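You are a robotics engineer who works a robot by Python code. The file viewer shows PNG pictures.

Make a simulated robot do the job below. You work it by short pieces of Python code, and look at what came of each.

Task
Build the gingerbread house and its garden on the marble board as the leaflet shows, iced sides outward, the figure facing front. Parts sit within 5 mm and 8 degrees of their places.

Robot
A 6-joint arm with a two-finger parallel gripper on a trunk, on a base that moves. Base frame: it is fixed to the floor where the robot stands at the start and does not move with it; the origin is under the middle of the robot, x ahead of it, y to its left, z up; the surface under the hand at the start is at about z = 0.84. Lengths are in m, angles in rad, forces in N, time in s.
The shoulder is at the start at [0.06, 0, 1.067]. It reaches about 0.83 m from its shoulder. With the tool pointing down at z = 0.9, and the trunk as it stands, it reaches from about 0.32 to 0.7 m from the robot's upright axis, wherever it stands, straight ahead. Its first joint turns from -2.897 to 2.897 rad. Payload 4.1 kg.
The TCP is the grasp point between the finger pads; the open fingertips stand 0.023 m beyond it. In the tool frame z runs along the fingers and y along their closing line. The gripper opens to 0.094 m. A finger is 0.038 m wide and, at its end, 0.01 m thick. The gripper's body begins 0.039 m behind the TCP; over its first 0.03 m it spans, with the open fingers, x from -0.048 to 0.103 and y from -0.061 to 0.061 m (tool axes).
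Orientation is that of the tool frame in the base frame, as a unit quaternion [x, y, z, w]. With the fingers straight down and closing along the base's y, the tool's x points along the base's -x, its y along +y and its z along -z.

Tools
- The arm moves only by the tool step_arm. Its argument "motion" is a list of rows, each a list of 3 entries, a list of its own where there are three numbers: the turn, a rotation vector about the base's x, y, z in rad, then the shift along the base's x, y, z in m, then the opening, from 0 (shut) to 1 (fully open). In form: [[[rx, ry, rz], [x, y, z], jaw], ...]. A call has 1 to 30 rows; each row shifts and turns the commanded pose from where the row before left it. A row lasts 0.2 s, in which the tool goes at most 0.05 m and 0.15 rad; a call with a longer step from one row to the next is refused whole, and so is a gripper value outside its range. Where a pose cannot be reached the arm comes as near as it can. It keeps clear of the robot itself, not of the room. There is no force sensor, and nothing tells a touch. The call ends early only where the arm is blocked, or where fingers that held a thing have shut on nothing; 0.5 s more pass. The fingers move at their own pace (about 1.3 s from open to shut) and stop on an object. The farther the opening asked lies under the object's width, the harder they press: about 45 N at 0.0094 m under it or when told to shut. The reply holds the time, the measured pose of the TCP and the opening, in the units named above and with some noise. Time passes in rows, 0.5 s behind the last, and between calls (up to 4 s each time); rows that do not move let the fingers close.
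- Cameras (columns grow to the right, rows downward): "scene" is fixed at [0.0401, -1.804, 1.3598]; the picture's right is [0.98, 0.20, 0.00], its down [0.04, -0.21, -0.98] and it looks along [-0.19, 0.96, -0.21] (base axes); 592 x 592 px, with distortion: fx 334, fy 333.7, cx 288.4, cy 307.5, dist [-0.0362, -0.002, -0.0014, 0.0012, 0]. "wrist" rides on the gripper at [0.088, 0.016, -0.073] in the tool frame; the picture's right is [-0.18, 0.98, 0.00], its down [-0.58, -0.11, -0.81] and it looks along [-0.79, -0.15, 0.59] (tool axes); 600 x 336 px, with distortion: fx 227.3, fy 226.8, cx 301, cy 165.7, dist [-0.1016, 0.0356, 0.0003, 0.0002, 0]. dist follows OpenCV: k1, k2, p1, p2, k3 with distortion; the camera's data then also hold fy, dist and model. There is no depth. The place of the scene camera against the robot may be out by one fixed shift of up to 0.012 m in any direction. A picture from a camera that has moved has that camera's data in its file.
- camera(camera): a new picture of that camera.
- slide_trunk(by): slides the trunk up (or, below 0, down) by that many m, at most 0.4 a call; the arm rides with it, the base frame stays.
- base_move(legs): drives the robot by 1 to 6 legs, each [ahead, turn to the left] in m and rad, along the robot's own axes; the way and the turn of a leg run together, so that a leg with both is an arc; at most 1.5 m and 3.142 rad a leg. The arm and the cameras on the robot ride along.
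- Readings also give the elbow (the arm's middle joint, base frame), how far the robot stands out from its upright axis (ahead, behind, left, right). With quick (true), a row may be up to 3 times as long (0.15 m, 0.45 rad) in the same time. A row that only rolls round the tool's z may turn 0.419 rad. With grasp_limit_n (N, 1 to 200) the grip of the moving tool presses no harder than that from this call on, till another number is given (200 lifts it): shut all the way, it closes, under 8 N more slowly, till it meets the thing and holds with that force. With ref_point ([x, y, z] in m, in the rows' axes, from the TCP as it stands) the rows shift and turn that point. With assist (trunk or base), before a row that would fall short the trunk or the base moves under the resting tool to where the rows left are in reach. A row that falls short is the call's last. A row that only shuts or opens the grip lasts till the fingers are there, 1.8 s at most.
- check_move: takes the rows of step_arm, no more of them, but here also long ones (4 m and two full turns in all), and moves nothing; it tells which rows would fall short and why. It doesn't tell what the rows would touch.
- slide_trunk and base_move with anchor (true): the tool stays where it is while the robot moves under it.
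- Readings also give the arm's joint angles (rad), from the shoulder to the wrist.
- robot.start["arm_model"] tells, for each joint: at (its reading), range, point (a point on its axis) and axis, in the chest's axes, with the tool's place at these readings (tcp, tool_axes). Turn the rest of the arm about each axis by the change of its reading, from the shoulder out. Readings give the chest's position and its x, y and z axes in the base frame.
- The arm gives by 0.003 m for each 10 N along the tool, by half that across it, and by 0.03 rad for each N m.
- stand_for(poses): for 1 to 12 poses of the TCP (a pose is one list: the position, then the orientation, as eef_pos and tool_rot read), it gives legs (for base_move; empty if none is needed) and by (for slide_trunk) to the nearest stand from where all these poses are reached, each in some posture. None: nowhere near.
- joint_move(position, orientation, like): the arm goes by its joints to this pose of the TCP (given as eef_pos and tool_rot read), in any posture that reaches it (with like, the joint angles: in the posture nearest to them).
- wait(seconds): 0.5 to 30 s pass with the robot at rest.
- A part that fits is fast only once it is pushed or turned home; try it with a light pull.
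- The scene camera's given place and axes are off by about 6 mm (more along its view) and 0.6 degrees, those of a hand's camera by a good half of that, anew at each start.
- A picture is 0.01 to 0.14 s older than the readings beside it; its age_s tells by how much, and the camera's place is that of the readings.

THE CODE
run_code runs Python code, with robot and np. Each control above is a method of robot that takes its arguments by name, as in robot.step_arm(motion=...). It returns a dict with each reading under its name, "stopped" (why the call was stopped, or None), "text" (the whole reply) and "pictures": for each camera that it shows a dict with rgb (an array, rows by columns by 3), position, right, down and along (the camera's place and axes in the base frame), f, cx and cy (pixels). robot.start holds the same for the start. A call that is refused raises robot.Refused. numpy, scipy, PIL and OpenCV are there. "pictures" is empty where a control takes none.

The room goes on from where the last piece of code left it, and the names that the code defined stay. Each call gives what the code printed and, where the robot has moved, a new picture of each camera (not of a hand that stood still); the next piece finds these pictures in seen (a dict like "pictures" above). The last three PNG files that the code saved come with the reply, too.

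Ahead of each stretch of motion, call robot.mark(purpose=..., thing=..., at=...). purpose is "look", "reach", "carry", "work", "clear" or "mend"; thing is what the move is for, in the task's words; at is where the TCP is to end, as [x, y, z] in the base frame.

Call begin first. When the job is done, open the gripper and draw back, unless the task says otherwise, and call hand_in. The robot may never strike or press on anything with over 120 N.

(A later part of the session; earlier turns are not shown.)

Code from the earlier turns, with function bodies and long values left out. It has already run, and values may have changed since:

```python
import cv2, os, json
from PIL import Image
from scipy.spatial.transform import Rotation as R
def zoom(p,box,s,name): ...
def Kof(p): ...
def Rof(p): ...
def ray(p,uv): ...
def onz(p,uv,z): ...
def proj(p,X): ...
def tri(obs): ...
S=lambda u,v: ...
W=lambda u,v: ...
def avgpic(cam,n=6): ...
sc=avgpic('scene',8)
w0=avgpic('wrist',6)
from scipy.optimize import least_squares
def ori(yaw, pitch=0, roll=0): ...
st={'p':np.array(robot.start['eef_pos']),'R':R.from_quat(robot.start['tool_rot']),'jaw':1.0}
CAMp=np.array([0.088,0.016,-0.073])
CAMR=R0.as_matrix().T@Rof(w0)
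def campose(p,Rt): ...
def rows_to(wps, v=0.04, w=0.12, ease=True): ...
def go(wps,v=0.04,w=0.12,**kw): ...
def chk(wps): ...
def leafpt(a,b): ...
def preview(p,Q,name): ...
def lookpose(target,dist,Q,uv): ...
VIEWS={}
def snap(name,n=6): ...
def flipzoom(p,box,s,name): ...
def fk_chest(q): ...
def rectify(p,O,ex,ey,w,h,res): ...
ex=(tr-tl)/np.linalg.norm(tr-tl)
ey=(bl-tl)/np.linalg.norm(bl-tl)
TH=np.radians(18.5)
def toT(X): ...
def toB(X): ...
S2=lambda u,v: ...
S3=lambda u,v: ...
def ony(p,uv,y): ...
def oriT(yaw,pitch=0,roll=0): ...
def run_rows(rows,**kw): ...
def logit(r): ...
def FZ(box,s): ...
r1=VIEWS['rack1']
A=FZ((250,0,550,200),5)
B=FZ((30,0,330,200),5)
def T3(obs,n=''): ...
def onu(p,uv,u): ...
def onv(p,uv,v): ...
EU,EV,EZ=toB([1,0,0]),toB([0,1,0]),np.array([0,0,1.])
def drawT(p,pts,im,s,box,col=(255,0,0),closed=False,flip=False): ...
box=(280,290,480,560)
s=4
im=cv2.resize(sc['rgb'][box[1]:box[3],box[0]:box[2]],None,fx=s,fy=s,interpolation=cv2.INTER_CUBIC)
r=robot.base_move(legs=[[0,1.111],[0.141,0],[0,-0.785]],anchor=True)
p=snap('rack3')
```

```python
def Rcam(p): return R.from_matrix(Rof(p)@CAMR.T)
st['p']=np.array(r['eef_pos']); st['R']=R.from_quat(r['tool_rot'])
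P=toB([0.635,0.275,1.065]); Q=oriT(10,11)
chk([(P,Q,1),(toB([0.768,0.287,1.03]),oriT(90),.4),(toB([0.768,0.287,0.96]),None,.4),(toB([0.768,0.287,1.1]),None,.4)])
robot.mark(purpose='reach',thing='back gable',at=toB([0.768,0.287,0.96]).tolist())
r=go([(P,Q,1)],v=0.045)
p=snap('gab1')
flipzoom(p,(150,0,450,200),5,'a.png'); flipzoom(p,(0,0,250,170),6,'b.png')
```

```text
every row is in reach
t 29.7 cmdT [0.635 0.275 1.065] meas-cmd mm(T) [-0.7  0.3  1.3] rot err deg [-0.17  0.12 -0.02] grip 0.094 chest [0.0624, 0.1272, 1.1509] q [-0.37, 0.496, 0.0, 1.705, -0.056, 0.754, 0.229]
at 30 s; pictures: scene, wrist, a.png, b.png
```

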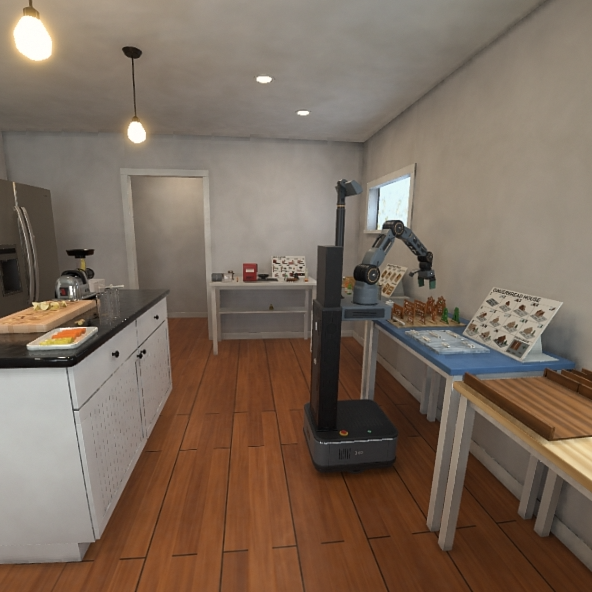

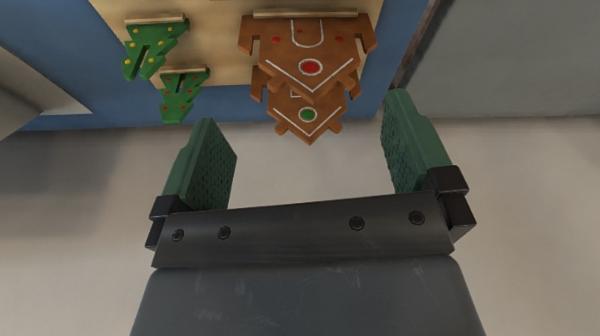

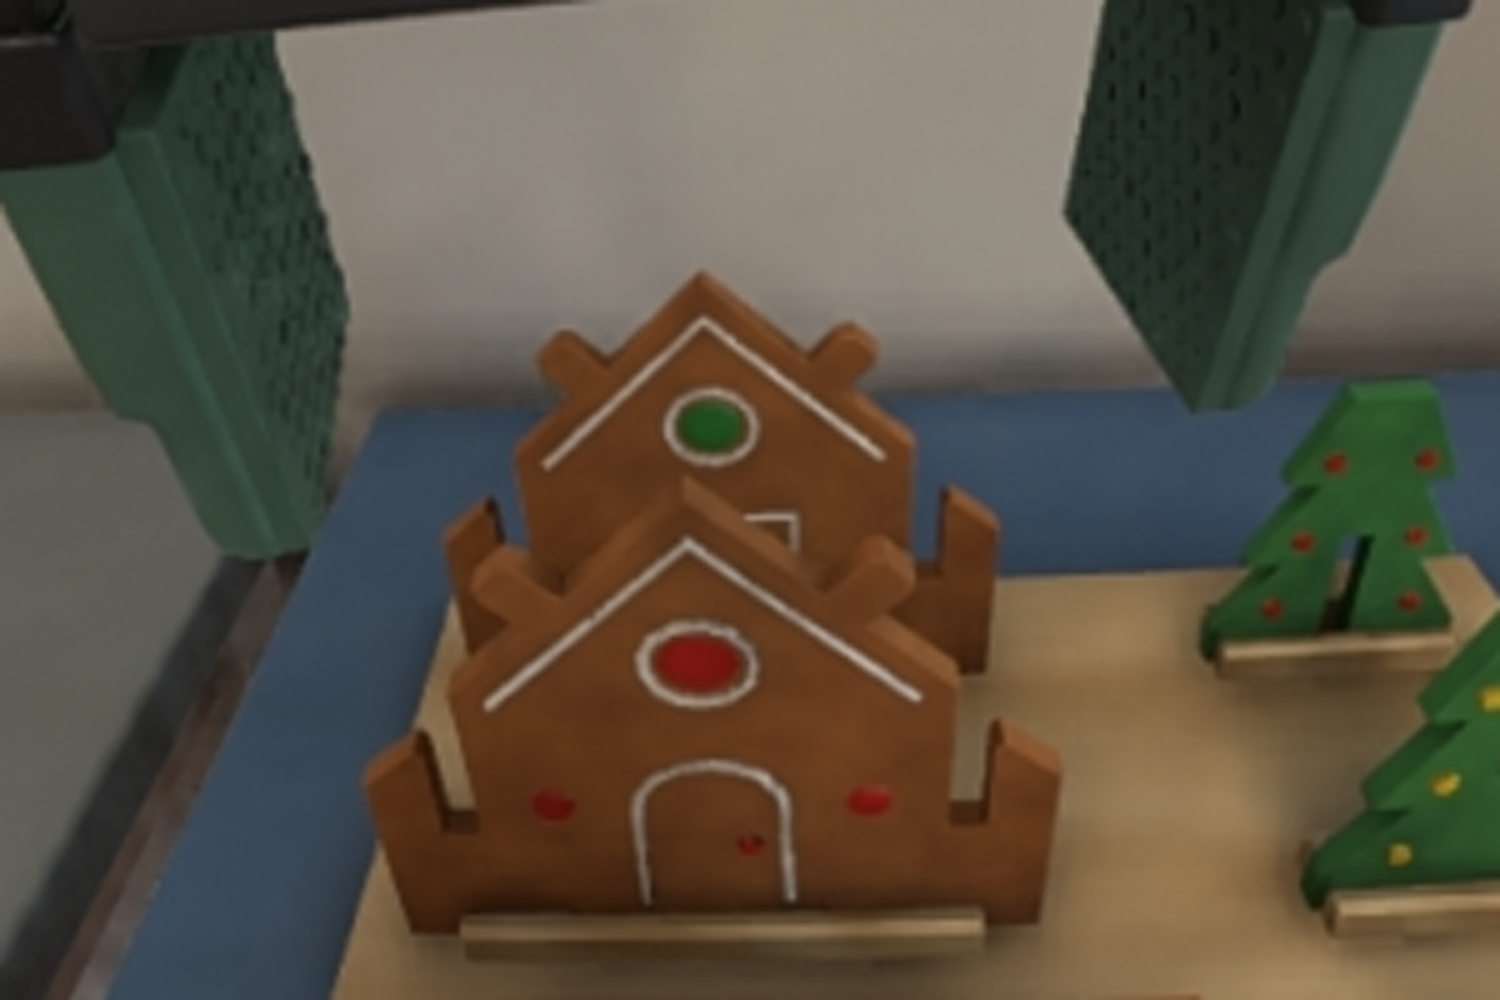

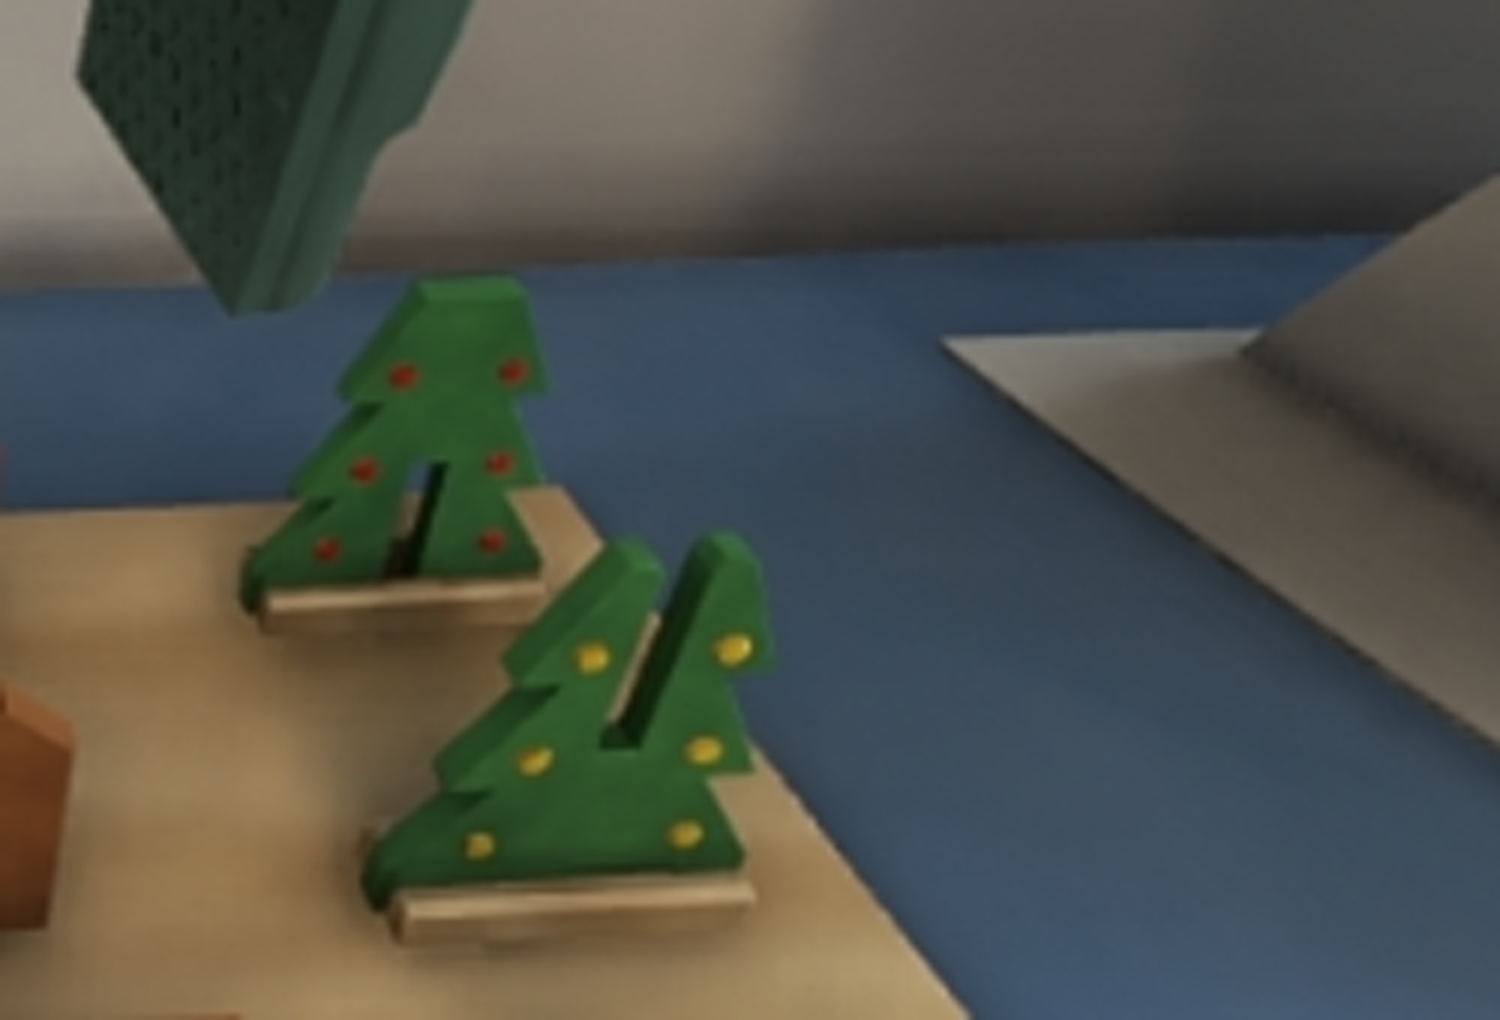

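```python
g1=VIEWS['gab1']; G=FZ((150,0,450,200),5)
print('front',onu(g1,[G(413,933),G(1039,923),G(687,508),G(363,786),G(1062,773),G(445,833),G(481,832),G(949,825),G(986,824),G(448,697),G(960,686)],0.688))
print('back',onu(g1,[G(987,672),G(703,287),G(444,540),G(1000,530),G(515,455),G(917,447)],0.763))
def rectgrid(p,O,ex,ey,w,h,res,name=None,step=0.01,ax=(1,2)):
    # O, ex, ey in table frame
    O=np.array(O,float);ex=np.array(ex,float);ey=np.array(ey,float)
    im=rectify(p,toB(O),toB(ex),toB(ey),w,h,res).copy(); ov=im.copy()
    for i,x in enumerate(np.arange(0,w,step)):
        X=int(round(x/res)); cv2.line(ov,(X,0),(X,im.shape[0]),(0,255,255),1); cv2.putText(im,'%.0f'%((O+x*ex)[ax[0]]*1e3),(X+2,12),0,0.4,(255,255,0),1); cv2.putText(ov,'%.0f'%((O+x*ex)[ax[0]]*1e3),(X+2,12),0,0.4,(255,255,0),1)
    for y in np.arange(0,h,step):
        Y=int(round(y/res)); cv2.line(ov,(0,Y),(im.shape[1],Y),(0,255,255),1)
        for m in (im,ov): cv2.putText(m,'%.0f'%((O+y*ey)[ax[1]]*1e3),(2,Y-2),0,0.4,(255,255,0),1)
    im=cv2.addWeighted(im,0.72,ov,0.28,0)
    if name: Image.fromarray(im).save(name)
    return im
rectgrid(g1,[0.688,0.38,1.0],[0,-1,0],[0,0,-1],.19,.17,.0001667,'a.png')
P=toB([0.767,0.286,1.03]); Q=oriT(90)
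r=go([(P,Q,0.42)],v=0.045,w=0.148)
p=snap('gab2')
flipzoom(p,(150,0,600,200),3.4,'b.png')
```

```text
front [[0.688  0.3595 0.8514]
 [0.688  0.2119 0.8488]
 [0.688  0.2871 0.9826]
 [0.688  0.3603 0.9065]
 [0.688  0.2125 0.9047]
 [0.688  0.3454 0.8901]
 [0.688  0.3374 0.8904]
 [0.688  0.2356 0.8886]
 [0.688  0.2275 0.8883]
 [0.688  0.3375 0.9344]
 [0.688  0.236  0.9336]]
back [[0.763  0.2099 0.8472]
 [0.763  0.286  0.9825]
 [0.763  0.3595 0.9053]
 [0.763  0.2104 0.9029]
 [0.763  0.3365 0.9339]
 [0.763  0.2339 0.9325]]
t 32.3 cmdT [0.767 0.286 1.03 ] meas-cmd mm(T) [-0.4  0.9  1.3] rot err deg [-0.    0.    0.14] grip 0.0396 chest [0.0624, 0.1271, 1.1509] q [-0.3, 1.143, 0.0, 0.649, 0.002, 1.347, -1.276]
at 32 s; pictures: scene, wrist, a.png, b.png
```

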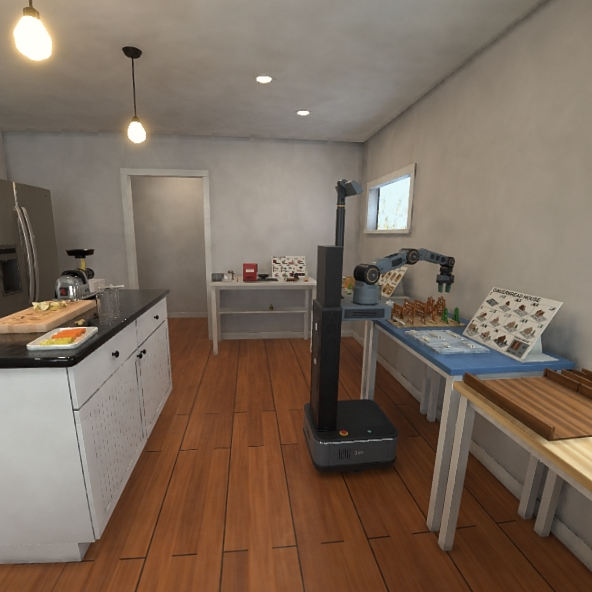

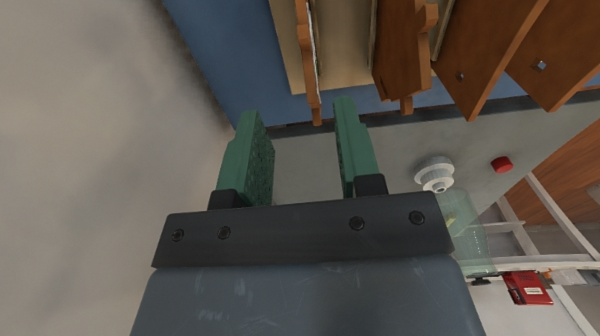

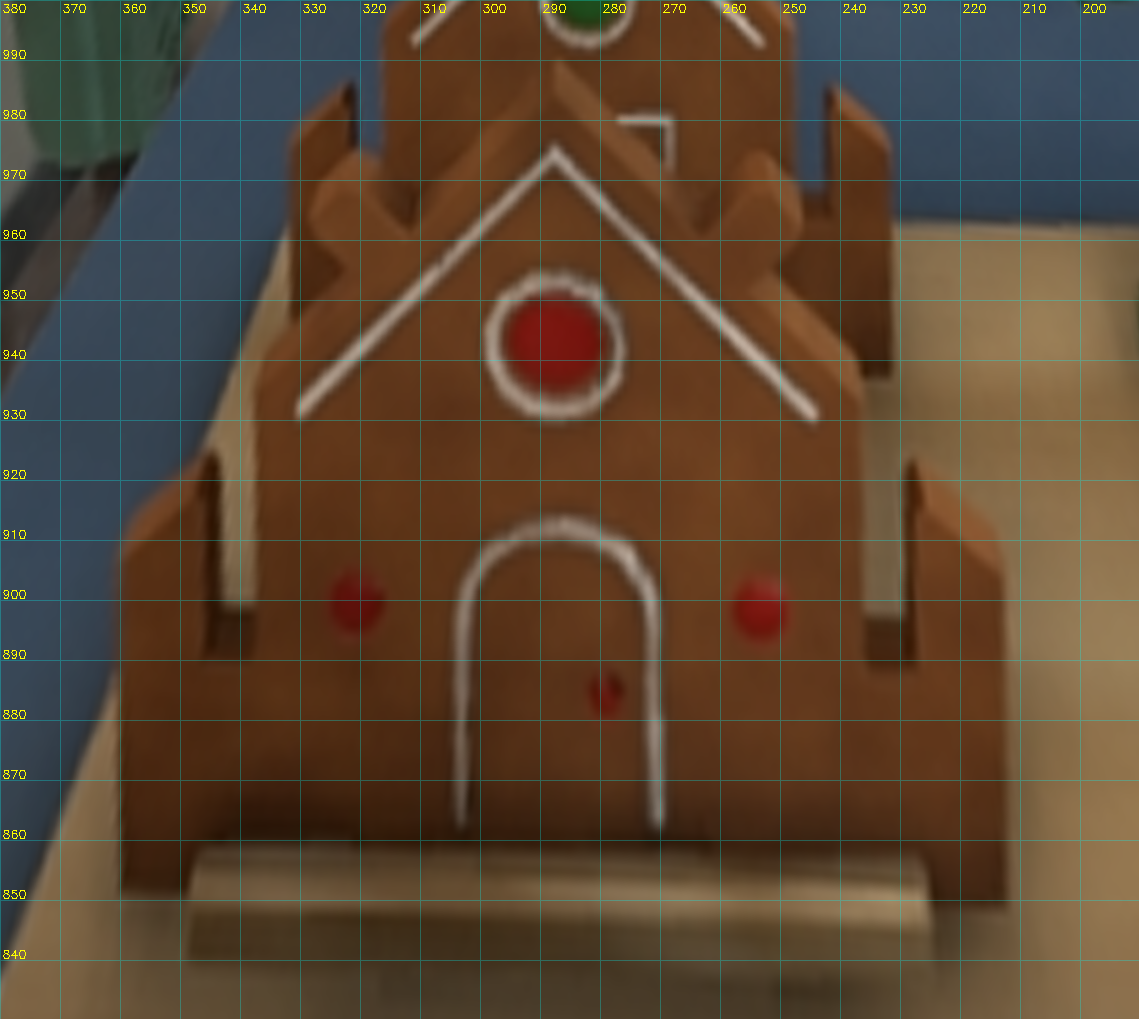

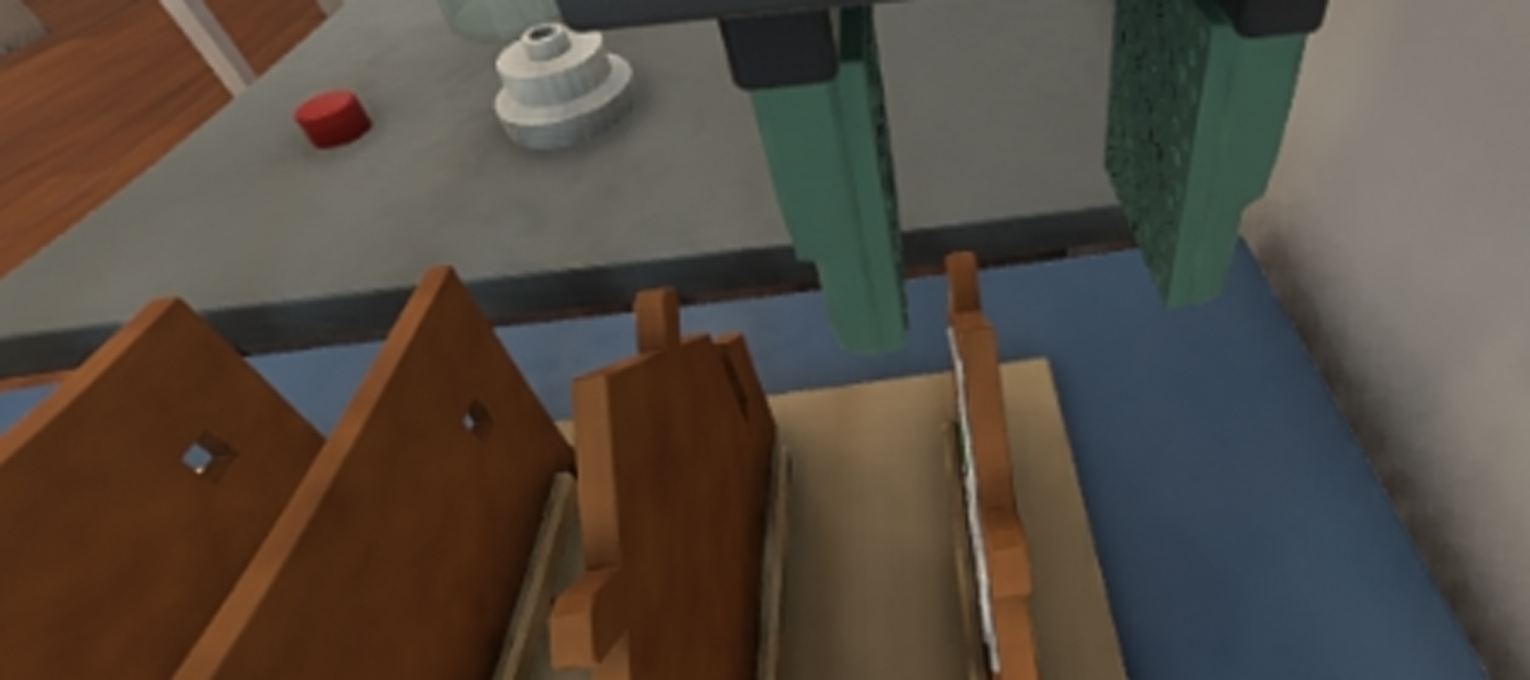

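```python
VIEWS['w0']['read']={k:v for k,v in robot.start.items() if k!='pictures'}
def camrel():
    for nm,v in VIEWS.items():
        rd=v['read']; Q=R.from_quat(rd['tool_rot']); Qc=Rcam(v)
        print('%8s'%nm,np.round(1e3*Qc.inv().apply(v['position']-np.array(rd['eef_pos'])),1),'T-frame resid',np.round(1e3*toT(v['position']-np.array(rd['eef_pos'])-Qc.apply(CAMp)),1),np.round(np.degrees(toT((Qc*Q.inv()).as_rotvec())),2),'vs cmd',np.round(1e3*toT(v['position']-v['cmd_p']-Qc.apply(CAMp)),1),np.round(np.degrees(toT((Qc*v['cmd_R'].inv()).as_rotvec())),2))
camrel()
def gridzoom(p,box,s,name=None,step=10,gain=1.0,ov=None):
    x0,y0,x1,y1=box
    im=cv2.resize(p['rgb'][y0:y1,x0:x1],None,fx=s,fy=s,interpolation=cv2.INTER_CUBIC)
    im=np.clip(im.astype(float)*gain,0,255).astype(np.uint8)
    for x in range((x0//step+1)*step,x1,step):
        X=int(round((x-x0+.5)*s-.5)); cv2.putText(im,str(x),(X-12,12),0,0.4,(255,255,0),1)
        for y in range((y0//step+1)*step,y1,step):
            Y=int(round((y-y0+.5)*s-.5)); cv2.circle(im,(X,Y),1,(0,255,255),-1)
    for y in range((y0//step+1)*step,y1,step):
        Y=int(round((y-y0+.5)*s-.5)); cv2.putText(im,str(y),(0,Y+4),0,0.4,(255,255,0),1)
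    if name: Image.fromarray(im).save(name)
    return im
def GZ(box,s): return lambda U,V:(box[0]+(U+.5)/s-.5,box[1]+(V+.5)/s-.5)
g2=VIEWS['gab2']
gridzoom(g2,(210,85,390,215),8,'a.png',gain=1.6)
Image.fromarray(np.hstack([gridzoom(VIEWS['leaf1'],(160,80,250,215),8,gain=1.4),gridzoom(VIEWS['leaf1'],(370,80,460,215),8,gain=1.4)])).save('b.png')
```

```text
w0 [ 86.7  18.3 -72.1] T-frame resid [ 2.   1.8 -0.9] [-0.    0.    0.11] vs cmd [ 2.   1.8 -0.9] [-0.    0.    0.11]
   leaf1 [ 87.4  17.6 -73.2] T-frame resid [0.3 1.7 0.5] [ 0.12  0.08 -0.05] vs cmd [-0.6  3.3  0.7] [ 0.31  0.24 -0.05]
   leaf2 [ 87.   16.3 -73.8] T-frame resid [0.8 0.4 1. ] [0.27 0.11 0.04] vs cmd [-0.4  2.3  0.8] [-0.1  -0.23 -0.08]
   rack1 [ 88.5  17.2 -72.7] T-frame resid [-0.7  1.1 -0.3] [ 0.1  -0.03 -0.  ] vs cmd [-0.3  2.2 -0.4] [0.12 0.01 0.04]
  rack1b [ 88.6  17.3 -72.8] T-frame resid [-0.8  1.2 -0.1] [-0.05 -0.04 -0.08] vs cmd [-0.1  2.1  0.2] [-0.02  0.    0.07]
   rack2 [ 86.7  17.  -73.9] T-frame resid [1.2 1.2 0.7] [ 0.07 -0.03 -0.21] vs cmd [ 1.6  1.9 -1. ] [ 0.1   0.01 -0.06]
   rack3 [ 86.9  16.1 -75.4] T-frame resid [1.4 0.3 2.3] [0.09 0.04 0.13] vs cmd [ 2.2 -1.4  0.1] [ 0.07 -0.16 -0.3 ]
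    gab1 [ 86.2  15.9 -73.1] T-frame resid [1.8 0.2 0.4] [ 0.22 -0.11 -0.03] vs cmd [1.1 0.6 1.7] [ 0.04  0.01 -0.05]
    gab2 [ 89.   14.6 -73.2] T-frame resid [ 1.4 -1.   0.2] [ 0.06  0.15 -0.16] vs cmd [ 1.1 -0.1  1.5] [ 0.06  0.15 -0.02]
at 32 s; pictures: a.png, b.png
```

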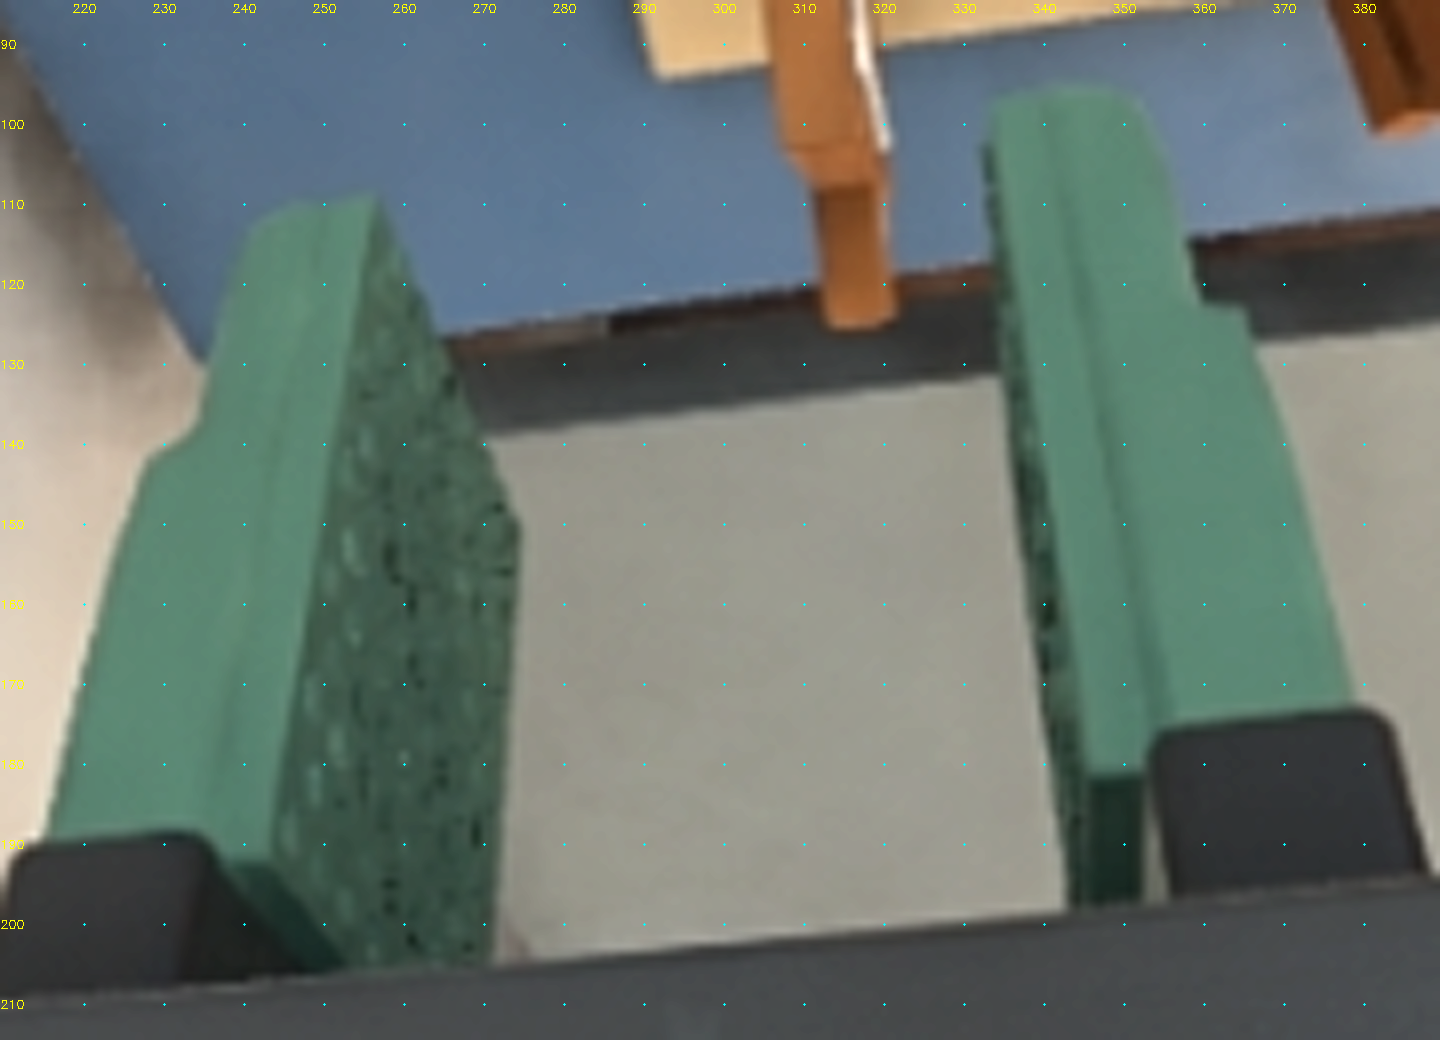

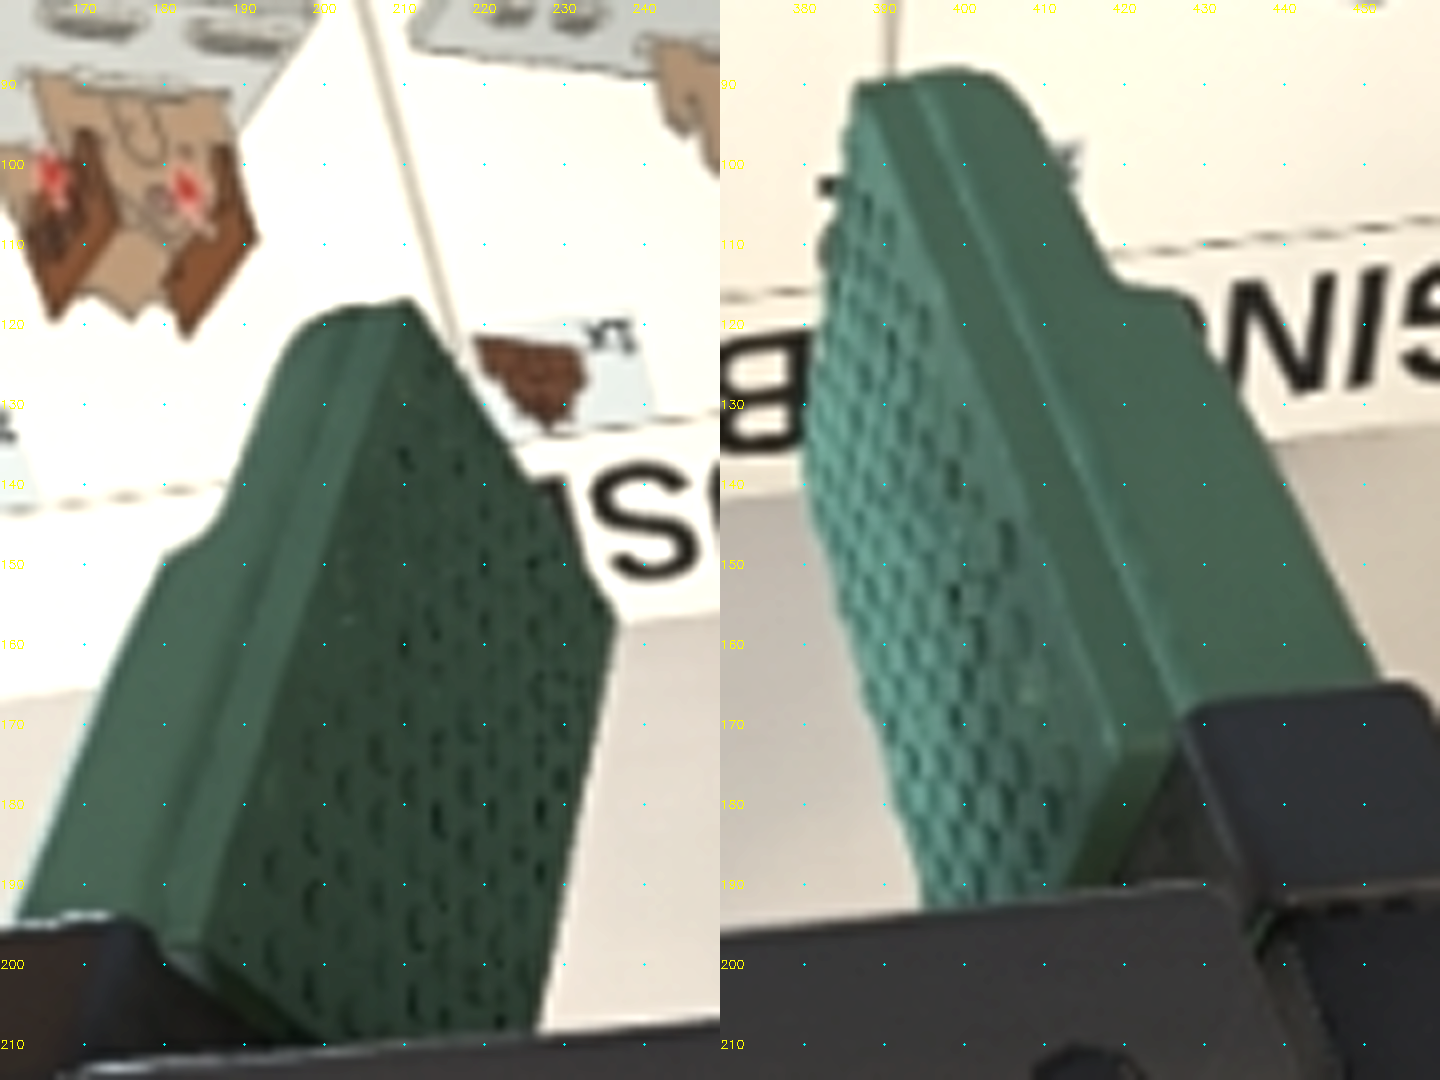

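```python
INTR={k:w0[k] for k in('f','fy','cx','cy','dist')}
def toolcam(he):
    M=R.from_rotvec(he[3:6]).as_matrix()@CAMR
    return dict(INTR,position=CAMp+he[:3],right=M[:,0],down=M[:,1],along=M[:,2])
FING=[(.094,-1,1,0,(210.7,116.7)),(.094,-1,-1,0,(236.7,156.8)),(.094,-1,1,1,(184.5,198.5)),(.094,1,1,0,(386.2,90.2)),(.094,1,-1,0,(379.8,141)),(.094,1,1,1,(418.7,173)),
(.0396,-1,1,0,(256.3,108.7)),(.0396,-1,-1,0,(274.6,150)),(.0396,-1,1,1,(243.5,192)),(.0396,1,1,0,(333.3,97.2)),(.0396,1,1,1,(345.5,181.3))]
def fres(x,pr=False):
    c=toolcam(x[:6]); hw,zt,zb,dw=x[6:10]
    X=[[sx*hw,sy*(w/2+dw),zb if top else zt] for w,sy,sx,top,uv in FING]
    e=(proj(c,X)-np.array([f[4] for f in FING]))
    if pr: print(np.round(e,1))
    e[4,1]*=0.2
    return np.r_[e.ravel()/0.4,x[:3]/0.003,x[3:6]/0.006,(hw-.019)/.0005,(zt-.023)/.0005,dw/0.0005]
s=least_squares(fres,np.r_[np.zeros(6),.019,.023,-.023,0],x_scale=1e-3); print(s.x*1e3,np.sqrt(np.diag(np.linalg.inv(s.jac.T@s.jac)))*1e3); fres(s.x,True)
import scipy, multiprocessing; print(scipy.__version__,cv2.__version__,multiprocessing.cpu_count())
import time
```

```text
[  4.9524   0.5183  -0.7634 -12.4699  -5.2245  -3.0057  18.1769  23.0212 -28.2526   0.709 ] [0.51   0.3081 0.771  1.6968 4.0055 2.3723 0.1718 0.4935 0.5795 0.1541]
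[[ 0.2  0.2]
 [-0.2 -0.7]
 [ 0.1 -0.7]
 [-0.  -0.6]
 [ 0.1 -3.2]
 [ 0.2  0.4]
 [ 0.3  0.3]
 [ 0.1  1.1]
 [-0.3  0. ]
 [-0.7 -0. ]
 [ 0.1  0.1]]
1.16.1 4.12.0 2
at 32 s; pictures: none, as the robot has not moved
```

```python
lib=r'''
import numpy as np, cv2
from scipy.spatial.transform import Rotation as R
from scipy.ndimage import map_coordinates
RTB=R.from_euler('z',-TH)
def rod(v): return cv2.Rodrigues(np.asarray(v,float))[0]
def view_prior(nm):
    v=VIEWS[nm]; rd=v['read']; Qc=Rcam(v); Q=R.from_quat(rd['tool_rot'])
    p=0.5*(np.array(rd['eef_pos'])+v['position']-Qc.apply(CAMp+CAMOFF))
    Qm=R.from_rotvec(0.5*(Qc*Q.inv()).as_rotvec())*Q
    return toT(p),(RTB*Qm).as_matrix()
def add_view(nm,sp=0.0006,sr=0.0015):
    VP[nm]=view_prior(nm); PAR['v_'+nm]=np.zeros(6); PRI['v_'+nm]=(np.zeros(6),np.r_[[sp]*3,[sr]*3])
def toolpose(nm,P=None):
    P=P or PAR; d=P['v_'+nm]; p,M=VP[nm]; return p+d[:3],rod(d[3:])@M
def camat(p,M,P=None):
    P=P or PAR; he=P['he']; k=P['intr']
    C=M@rod(he[3:])@CAMR
    return dict(f=INTR['f']*(1+k[0]),fy=INTR['fy']*(1+k[0]+k[1]),cx=INTR['cx']+227*k[2],cy=INTR['cy']+227*k[3],dist=INTR['dist']+np.array([k[4],k[5],0,0,0]),position=p+M@(CAMp+he[:3]),right=C[:,0],down=C[:,1],along=C[:,2])
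def cam(nm,P=None):
    c=camat(*toolpose(nm,P),P); c['rgb']=VIEWS[nm]['rgb']; return c
_gm={}
def gripmask(w):
    key=round(w,4)
    if key in _gm: return _gm[key]
    m=np.zeros((336,600),np.uint8)
    cv2.fillPoly(m,[np.array([[165,212],[437,188],[458,250],[492,336],[126,336],[149,266]])],1)
    c=camat(np.zeros(3),np.eye(3))
    for sy in(-1,1):
        for (z0,z1,t) in((0.023,-0.03,0.0115),(0.003,-0.03,0.0145),(-0.024,-0.042,0.016)):
            X=[[sx*.0188,sy*(w/2+yy),z] for sx in(-1,1) for yy in(0.0005,t) for z in(z0,z1)]
            cv2.fillConvexPoly(m,cv2.convexHull(np.round(proj(c,X)).astype(np.int32)),1)
    m=cv2.dilate(m,np.ones((5,5),np.uint8)); _gm[key]=m; return m
def freepx(nm,uv,b=2):
    m=gripmask(VIEWS[nm]['read']['grip_width'])
    ok=(uv[:,0]>b)&(uv[:,0]<599-b)&(uv[:,1]>b)&(uv[:,1]<335-b)
    ii=np.clip(np.round(uv),0,[599,335]).astype(int)
    return ok&(m[ii[:,1],ii[:,0]]==0)
def infov(c,X):
    q=(X-c['position'])@Rof(c); return (q[:,2]>0.01)&(np.hypot(q[:,0],q[:,1])<1.9*q[:,2])
def objpose(o,nm=None,P=None):
    P=P or PAR; O=OBJ[o]; d=P['o_'+o]; p=O['p']+O['M']@d[:3]; M=O['M']@rod(d[3:])
    if O.get('held'):
        tp,tM=toolpose(nm,P); return tp+tM@p,tM@M
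    if O.get('parent'):
        tp,tM=objpose(O['parent'],nm,P); return tp+tM@p,tM@M
    return p,M
def add_obj(o,shape,p,M=None,sig=(.003,.003,.003,.02,.02,.02),**kw):
    OBJ[o]=dict(shape=shape,p=np.array(p,float),M=np.eye(3) if M is None else np.array(M),**kw); PAR['o_'+o]=np.zeros(6); PRI['o_'+o]=(np.zeros(6),np.array(sig,float))
def add_par(k,v,s): PAR[k]=np.array(v,float); PRI[k]=(np.array(v,float),np.ones(len(v))*s)
def prisms(o,P=None):
    # list of (loops, half thickness, local p, local M)
    P=P or PAR; sh=OBJ[o]['shape']; out=SHAPES[sh](P['s_'+sh])
    if isinstance(out,dict): return out['prisms']
    return [(out,P['t'][0]/2,np.zeros(3),np.eye(3))]
def edges_local(o,P=None,normals=False):
    A=[];B=[];N1=[];N2=[]
    for loops,h,lp,lM in prisms(o,P):
        for L in loops:
            L=np.array(L,float); L2=np.roll(L,-1,0); n=len(L); hh=np.ones(n)*h
            a=np.r_[np.c_[-hh,L],np.c_[hh,L],np.c_[-hh,L]]; b=np.r_[np.c_[-hh,L2],np.c_[hh,L2],np.c_[hh,L]]
            A.append(a@lM.T+lp);B.append(b@lM.T+lp)
            if normals:
                d=L2-L; nn=np.c_[np.zeros(n),d[:,1],-d[:,0]]; nn/=np.linalg.norm(nn,axis=1,keepdims=True)+1e-12; ex=np.tile([1.,0,0],(n,1))
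                N1.append(np.r_[-ex,ex,np.roll(nn,1,0)]@lM.T); N2.append(np.r_[nn,nn,nn]@lM.T)
    if normals: return np.vstack(A),np.vstack(B),np.vstack(N1),np.vstack(N2)
    return np.vstack(A),np.vstack(B)
def occluded(C,X,objs,nm):
    occ=np.zeros(len(X),bool)
    for o in objs:
        p,M=objpose(o,nm)
        for loops,h,lp,lM in prisms(o):
            pp=p+M@lp; MM=M@lM
            c=(C-pp)@MM; x=(X-pp)@MM; d=x-c
            L0=np.array(loops[0]); lo=np.r_[-h+2e-4,L0.min(0)]; hi=np.r_[h-2e-4,L0.max(0)]
            with np.errstate(divide='ignore',invalid='ignore'):
                t1=(lo-c)/d; t2=(hi-c)/d
            ta=np.maximum(np.minimum(t1,t2).max(1),0); tb=np.minimum(np.maximum(t1,t2).min(1),1-0.0006/np.linalg.norm(d,axis=1))
            ii=np.where(ta<tb)[0]
            if not len(ii): continue
            res=2e-4; sz=((hi-lo)[1:]/res).astype(int)+5; m=np.zeros((sz[1],sz[0]),np.uint8)
            cv2.fillPoly(m,[np.round((np.array(L)-lo[1:])/res+2).astype(np.int32) for L in loops],1); m=cv2.erode(m,np.ones((3,3),np.uint8))
            t=ta[ii,None]+(tb-ta)[ii,None]*np.linspace(0,1,50)[None]
            q=c[1:]+t[...,None]*d[ii,None,1:]; k=np.round((q-lo[1:])/res+2).astype(int)
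            occ[ii]|=m[np.clip(k[...,1],0,sz[1]-1),np.clip(k[...,0],0,sz[0]-1)].any(1)
    return occ
def samples(nm,o,sp=2.5,end=1.5):
    c=cam(nm); p,M=objpose(o,nm); a,b,n1,n2=edges_local(o,None,True)
    A=a@M.T+p;B=b@M.T+p; ua=proj(c,A);ub=proj(c,B)
    vd=c['position']-(A+B)/2; f1=((n1@M.T)*vd).sum(1)>0; f2=((n2@M.T)*vd).sum(1)>0
    I=[];T=[]
    for i in np.where(f1|f2)[0]:
        if f1[i] and f2[i] and n1[i]@n2[i]>0.8: continue
        da=A[i]-c['position'];db=B[i]-c['position']; L=260*np.arccos(np.clip(da@db/np.linalg.norm(da)/np.linalg.norm(db),-1,1))
        if L<2*end: continue
        n=int((L-2*end)/sp)+1; t=0.5+(np.arange(n)-(n-1)/2)*sp/L
        I+= [i]*n; T+=list(t)
    I=np.array(I,int);T=np.array(T); X=A[I]+(B-A)[I]*T[:,None]; uv=proj(c,X)
    ok=infov(c,X)&freepx(nm,uv); I,T,X,uv=I[ok],T[ok],X[ok],uv[ok]
    ok=~occluded(c['position'],X,SCN[nm],nm); I,T,X,uv=I[ok],T[ok],X[ok],uv[ok]
    e=(B-A)[I]; tg=proj(c,X+e/np.linalg.norm(e,axis=1,keepdims=True)*1e-4)-uv; tg/=np.linalg.norm(tg,axis=1,keepdims=True)+1e-12
    return I,T,X,uv,tg,(f1^f2)[I]
def measure(nm,o,rng=2.5,thr=5):
    I,T,X,uv,tg,sil=samples(nm,o)
    if len(I)==0: EOBS.pop((nm,o),None); return 0
    nr=np.c_[-tg[:,1],tg[:,0]]
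    # distance to other near-parallel model edges
    D=uv[None]-uv[:,None]; dn=(D*nr[:,None]).sum(2); dt=(D*tg[:,None]).sum(2)
    near=(abs(dt)<2)&(I[None]!=I[:,None])&(abs(tg@tg.T)>0.85)
    dpos=np.where(near&(dn>0),dn,99).min(1); dneg=np.where(near&(dn<=0),-dn,99).min(1)
    ss=np.arange(-rng-1,rng+1.01,0.25)
    G=uv[:,None,None]+ss[None,:,None,None]*nr[:,None,None]+np.array([-1,0,1.])[None,None,:,None]*tg[:,None,None]
    im=VIEWS[nm]['rgb'].astype(np.float32)
    pr=cv2.remap(im,G[...,0].reshape(len(I),-1).astype(np.float32),G[...,1].reshape(len(I),-1).astype(np.float32),cv2.INTER_CUBIC,borderMode=cv2.BORDER_REPLICATE).reshape(len(I),len(ss),3,3).mean(2)
    g=np.linalg.norm(pr[:,4:]-pr[:,:-4],axis=2); sg=ss[2:-2]
    keep=[];off=[];wt=[]
    for j in range(len(I)):
        if min(dpos[j],dneg[j])<2.5 and not sil[j]: continue
        gj=g[j]; k=np.where((gj[1:-1]>=gj[:-2])&(gj[1:-1]>gj[2:])&(gj[1:-1]>thr))[0]+1
        k=[q for q in k if -max(dneg[j]/2,1.2)<sg[q]<max(dpos[j]/2,1.2) and gj[q]>0.33*gj.max()]
        if not k: continue
        k=np.array(k); q=k[np.argmax(gj[k]*np.exp(-0.5*(sg[k]/rng)**2))]
        den=gj[q-1]-2*gj[q]+gj[q+1]; d=sg[q]+0.25*0.5*(gj[q-1]-gj[q+1])/den
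        keep.append(j);off.append(d);wt.append(min(1,gj[q]/25)*(0.5 if min(dpos[j],dneg[j])<2.5 else 1))
    if not keep: EOBS.pop((nm,o),None); return 0
    keep=np.array(keep); EOBS[(nm,o)]=(I[keep],T[keep],uv[keep]+np.array(off)[:,None]*nr[keep],nr[keep],np.array(wt)); return len(keep)
def eres(nm,o,P):
    I,T,q,nr,w=EOBS[(nm,o)]; p,M=objpose(o,nm,P); a,b=edges_local(o,P)
    X=(a[I]+(b-a)[I]*T[:,None])@M.T+p
    return ((proj(cam(nm,P),X)-q)*nr).sum(1)
def okeys(o):
    k=['o_'+o]
    if OBJ[o].get('parent'): k+=okeys(OBJ[o]['parent'])
    return k
def plane_of(pl,nm,P):
    o,ax,off=pl; p,M=objpose(o,nm,P); return p+M[:,ax]*off,M[:,ax]
def hit(c,uv,p,n):
    d=ray(c,uv); t=((p-c['position'])@n)/(d@n); return c['position']+d*t[:,None]
def pres(key,P):
    a,b,pl=key; ua,ub=POBS[key]; p,n=plane_of(pl,a,P)
    return (proj(cam(b,P),hit(cam(a,P),ua,p,n))-ub).ravel()
def kres(key,P):
    nm,o=key; fn,uv,w=KOBS[key]; p,M=objpose(o,nm,P); X=np.array(fn(P) if callable(fn) else fn)
    return (proj(cam(nm,P),X@M.T+p)-uv).ravel()
def match(a,b,pl,lo,hi,half=7,srch=4,minncc=0.85,maxn=60):
    o,ax,off=pl; p,M=objpose(o,a); p=p+M[:,ax]*off; e=[M[:,i] for i in range(3) if i!=ax]
    ca,cb=cam(a),cam(b); lo=np.array(lo);hi=np.array(hi); mid=p+e[0]*(lo+hi)[0]/2+e[1]*(lo+hi)[1]/2
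    res=max(np.linalg.norm(mid-ca['position']),np.linalg.norm(mid-cb['position']))/260/2
    xs=np.arange(lo[0],hi[0],res);ys=np.arange(lo[1],hi[1],res)
    X=(p+xs[None,:,None]*e[0]+ys[:,None,None]*e[1]).reshape(-1,3); ims=[];ok=np.ones(len(X),bool)
    for nm,c in((a,ca),(b,cb)):
        uv=proj(c,X); ok&=infov(c,X)&freepx(nm,uv,1)
        ii=np.where(ok)[0]
        if len(ii)<200: POBS.pop((a,b,pl),None); return 0
        ok[ii]&=~occluded(c['position'],X[ii],[q for q in SCN[nm] if q!=o or ax==2],nm)
        uv=uv.reshape(len(ys),len(xs),2).astype(np.float32)
        g=np.log(VIEWS[nm]['rgb'].astype(np.float32).mean(2)+10)
        ims.append(cv2.GaussianBlur(cv2.remap(g,uv[...,0],uv[...,1],cv2.INTER_CUBIC),(0,0),1.3))
    h=2*half;s=2*srch
    m=cv2.erode(ok.reshape(len(ys),len(xs)).astype(np.uint8),np.ones((2*h+3,2*h+3),np.uint8),borderValue=0)
    pts=cv2.goodFeaturesToTrack(ims[0],maxn,0.03,h,mask=m,blockSize=h|1)
    UA=[];UB=[]; ib=cv2.copyMakeBorder(ims[1],s,s,s,s,cv2.BORDER_REPLICATE)
    for x,y in ([] if pts is None else pts.reshape(-1,2).astype(int)):
        cc=cv2.matchTemplate(ib[y-h:y+h+1+2*s,x-h:x+h+1+2*s],ims[0][y-h:y+h+1,x-h:x+h+1],cv2.TM_CCOEFF_NORMED)
        j,i=np.unravel_index(cc.argmax(),cc.shape)
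        if cc[j,i]<minncc or i in(0,2*s) or j in(0,2*s): continue
        gx=np.array([cc[j,i+1]-cc[j,i-1],cc[j+1,i]-cc[j-1,i]])/2; hxy=(cc[j+1,i+1]+cc[j-1,i-1]-cc[j+1,i-1]-cc[j-1,i+1])/4
        H=np.array([[cc[j,i+1]+cc[j,i-1]-2*cc[j,i],hxy],[hxy,cc[j+1,i]+cc[j-1,i]-2*cc[j,i]]]); ev=np.linalg.eigvalsh(-H)
        if ev[0]<0.006: continue
        d=np.array([i-s,j-s])-np.linalg.solve(H,gx)
        Xa=p+xs[x]*e[0]+ys[y]*e[1]; UA.append(proj(ca,Xa)[0]); UB.append(proj(cb,Xa+res*(d[0]*e[0]+d[1]*e[1]))[0])
    if UA: POBS[(a,b,pl)]=(np.array(UA),np.array(UB))
    else: POBS.pop((a,b,pl),None)
    return len(UA)
def fingres(P):
    c=camat(np.zeros(3),np.eye(3),P); hw,zt,zb,dw=P['fing']
    e=proj(c,[[sx*hw,sy*(w/2+dw),zb if top else zt] for w,sy,sx,top,uv in FING])-np.array([f[4] for f in FING]); e[4,1]*=.2
    return e.ravel()
def blocks():
    B=[]
    for (nm,o),v in EOBS.items(): B.append((('e',nm,o),(lambda P,nm=nm,o=o:eres(nm,o,P)),['he','intr','v_'+nm,'t','s_'+OBJ[o]['shape']]+okeys(o),v[4]/0.7))
    for k,v in POBS.items(): B.append((('p',)+k,(lambda P,k=k:pres(k,P)),['he','intr','v_'+k[0],'v_'+k[1]]+okeys(k[2][0]),np.ones(v[0].size)/0.5))
    for k,v in KOBS.items(): B.append((('k',)+k,(lambda P,k=k:kres(k,P)),['he','intr','v_'+k[0],'t','s_'+OBJ[k[1]]['shape']]+okeys(k[1]),np.ones(np.size(v[1]))*v[2]))
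    if OPT['fing']: B.append((('f',),fingres,['he','intr','fing'],np.ones(2*len(FING))/0.5))
    return B
def solve(free=None,it=3,c=0.6,views=None,cov=False):
    free=[k for k in (free or PAR) if k in PAR]; idx={};n=0
    for k in free: idx[k]=slice(n,n+len(PAR[k])); n+=len(PAR[k])
    B=[b for b in blocks() if any(k in idx for k in b[2]) and (views is None or any(v in views for v in b[0][1:3]))]
    for _ in range(it):
        H=np.zeros((n,n));g=np.zeros(n)
        for k in free:
            w=1/PRI[k][1]**2; H[idx[k],idx[k]]+=np.diag(w); g[idx[k]]+=w*(PAR[k]-PRI[k][0])
        for name,f,keys,w in B:
            r0=f(PAR); J=[];ii=[]
            for k in keys:
                if k not in idx: continue
                for j in range(len(PAR[k])):
                    if PRI[k][1][j]<2e-6: continue
                    P=dict(PAR); P[k]=PAR[k].copy(); P[k][j]+=1e-6; J.append((f(P)-r0)/1e-6); ii.append(idx[k].start+j)
            if not J: continue
            J=np.array(J); ww=w**2/(1+(r0/(c*(4 if name[0] in'kf' else 1)))**2)
            H[np.ix_(ii,ii)]+=(J*ww)@J.T; g[ii]+=(J*ww)@r0
        d=-np.linalg.solve(H,g)
        for k in free: PAR[k]=PAR[k]+d[idx[k]]
    sd=np.sqrt(np.diag(np.linalg.inv(H)))
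    for k in free: SD[k]=sd[idx[k]]
def show(*keys):
    for k in keys: print('%12s'%k,np.round(PAR[k]*1e3,2),'+-',np.round(SD.get(k,0*PAR[k])*1e3,2))
def stats(views=None):
    for name,f,keys,w in blocks():
        if views is None or any(v in views for v in name[1:3]):
            r=f(PAR); print(name,len(r),'med|r| %.2f'%np.median(abs(r)),end='; ')
    print()
def overlay(nm,box,s,name=None,objs=None,gain=1.0,obs=False,flip=True):
    x0,y0,x1,y1=box
    im=cv2.resize(VIEWS[nm]['rgb'][y0:y1,x0:x1],None,fx=s,fy=s,interpolation=cv2.INTER_CUBIC); im=np.clip(im*float(gain),0,255).astype(np.uint8)
    for o in (SCN[nm] if objs is None else objs):
        uv=samples(nm,o,sp=6/s,end=0.2)[3]
        for q in (uv-[x0,y0]+.5)*s-.5: cv2.circle(im,tuple(np.round(q*16).astype(int)),12,(0,255,255),-1,cv2.LINE_AA,4)
        if obs and (nm,o) in EOBS:
            for q in (EOBS[(nm,o)][2]-[x0,y0]+.5)*s-.5: cv2.circle(im,tuple(np.round(q*16).astype(int)),20,(255,0,255),-1,cv2.LINE_AA,4)
    if flip: im=im[::-1,::-1].copy()
    if name: Image.fromarray(im).save(name)
    return im
def rectT(nm,O,ex,ey,w,h,res,name=None,step=0.01,ax=(1,2),gain=1.0,alpha=0.25):
    O=np.array(O,float);ex=np.array(ex,float);ey=np.array(ey,float)
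    im=np.clip(rectify(cam(nm),O,ex,ey,w,h,res)*float(gain),0,255).astype(np.uint8); ov=im.copy()
    for x in np.arange(0,w,step):
        X=int(round(x/res)); cv2.line(ov,(X,0),(X,im.shape[0]),(0,255,255),1)
        for m in (im,ov): cv2.putText(m,'%.0f'%((O+x*ex)[ax[0]]*1e3),(X+2,12),0,0.4,(255,255,0),1)
    for y in np.arange(0,h,step):
        Y=int(round(y/res)); cv2.line(ov,(0,Y),(im.shape[1],Y),(0,255,255),1)
        for m in (im,ov): cv2.putText(m,'%.0f'%((O+y*ey)[ax[1]]*1e3),(2,Y-2),0,0.4,(255,255,0),1)
    im=cv2.addWeighted(im,1-alpha,ov,alpha,0)
    if name: Image.fromarray(im).save(name)
    return im
'''
open('lib.py','w').write(lib); exec(lib)
PAR={};PRI={};SD={};VP={};OBJ={};SCN={};EOBS={};POBS={};KOBS={};SHAPES={};OPT={'fing':True}
CAMOFF=np.zeros(3)
add_par('he',np.zeros(6),1); PRI['he']=(np.zeros(6),np.r_[[.004]*3,[.008]*3]); PAR['he']=s.x[:6].copy()
add_par('intr',np.zeros(6),1); PRI['intr']=(np.zeros(6),np.array([.004,.001,.004,.004,.004,.002]))
add_par('fing',[.019,.023,-.028,0],1); PRI['fing']=(PAR['fing'].copy(),np.array([.0007,.0007,.005,.0007]))
add_par('t',[0.007],0.001)
def mirror(Rr,top=None):  # right half going up (ccw)
    return Rr+([top] if top else [])+[(-a,b) for a,b in Rr[::-1]]
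def sh_gable(s):
    W,H,hs,si,so,sb,h1,h2,p0,p1,pl,ch=s
    d=np.array([si,hs-H]); d/=np.linalg.norm(d); n=np.array([-d[1],d[0]]); ap=np.array([0,H])
    f=lambda a,b:tuple(ap+d*a+n*b)
    return [mirror([(W,0),(W,h2),(so,h1),(so,sb),(si,sb),(si,hs),f(p1,0),f(p1,pl-ch),f(p1-ch,pl),f(p0+ch,pl),f(p0,pl-ch),f(p0,0)],(0,H))]
def sh_wall(s):
    W,H,si,so,sb=s
    return [mirror([(si,0),(si,sb),(so,sb),(so,0),(W,0),(W,H)])]
def sh_roof(s):
    W,H,a,b,c,d=s
    return [[(W,0),(W,H),(-W,H),(-W,0)],[(a,c),(a,d),(b,d),(b,c)],[(-b,c),(-b,d),(-a,d),(-a,c)]]
SHAPES.update(gable=sh_gable,wall=sh_wall,roof=sh_roof)
add_par('s_gable',[.074,.135,.085,.0505,.059,.040,.069,.056,.036,.047,.012,.002],.003)
add_par('s_wall',[.0745,.076,.0455,.054,.04],.003)
add_par('s_roof',[.0745,.1,.0445,.054,.053,.066],.003)
MX=np.array([[0,1.,0],[0,0,1],[1,0,0]])   # prism axis -> z ; polygon in (u,v)
MY=np.array([[0,-1.,0],[1,0,0],[0,0,1]])   # prism axis -> v ; polygon in (-u,z)
def sh_plate(s):
    a,b,h=s[:3]; return {'prisms':[([[(a,-b),(a,b),(-a,b),(-a,-b)]],h/2,np.array([0,0,-h/2]),MX)]}
SHAPES['rack']=sh_plate; SHAPES['board']=sh_plate
SHAPES['leaf']=lambda s:{'prisms':[([[(s[0],0),(s[0],s[1]),(-s[0],s[1]),(-s[0],0)]],0.0005,np.array([0.0005,0,0]),np.eye(3))]}
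add_par('s_board',[.13,.168,.015],.004); add_par('s_rack',[.222,.17,.008],.006); add_par('s_leaf',[.21,.305],.006)
add_obj('board','board',[.473,-.235,.85],sig=(.005,.005,.005,1e-6,1e-6,.02))
add_obj('rack','rack',[.572,.21,.843],sig=(.008,.008,.005,1e-6,1e-6,.02))
add_obj('leaf','leaf',[.659,-.33,.836],rod([0,np.radians(30),0]),sig=(.01,.01,.01,.002,.03,.03))
RU=[.393,.468,.543,.618,.693,.768]
for o,sh,u,v in zip(['wallA','wallB','roofA','roofB','gabF','gabB'],['wall','wall','roof','roof','gable','gable'],RU,[.290,.289,.288,.287,.286,.285]):
    add_obj(o,sh,[u-.572,v-.21,0],sig=(.003,.003,1e-6,1e-6,.02,.02),parent='rack')
for nm in VIEWS: add_view(nm); SCN[nm]=list(OBJ)
Image.fromarray(np.vstack([overlay(n,(0,0,600,336),2.4) for n in('rack1b','rack3')])).save('a.png')
Image.fromarray(np.vstack([overlay(n,(0,0,600,200),2.4) for n in('gab1','gab2','w0')])).save('b.png')
Image.fromarray(np.vstack([overlay(n,(0,0,600,336),2) for n in('leaf1','leaf2')])).save('c.png')
```

```text
at 32 s; pictures: a.png, b.png, c.png
```

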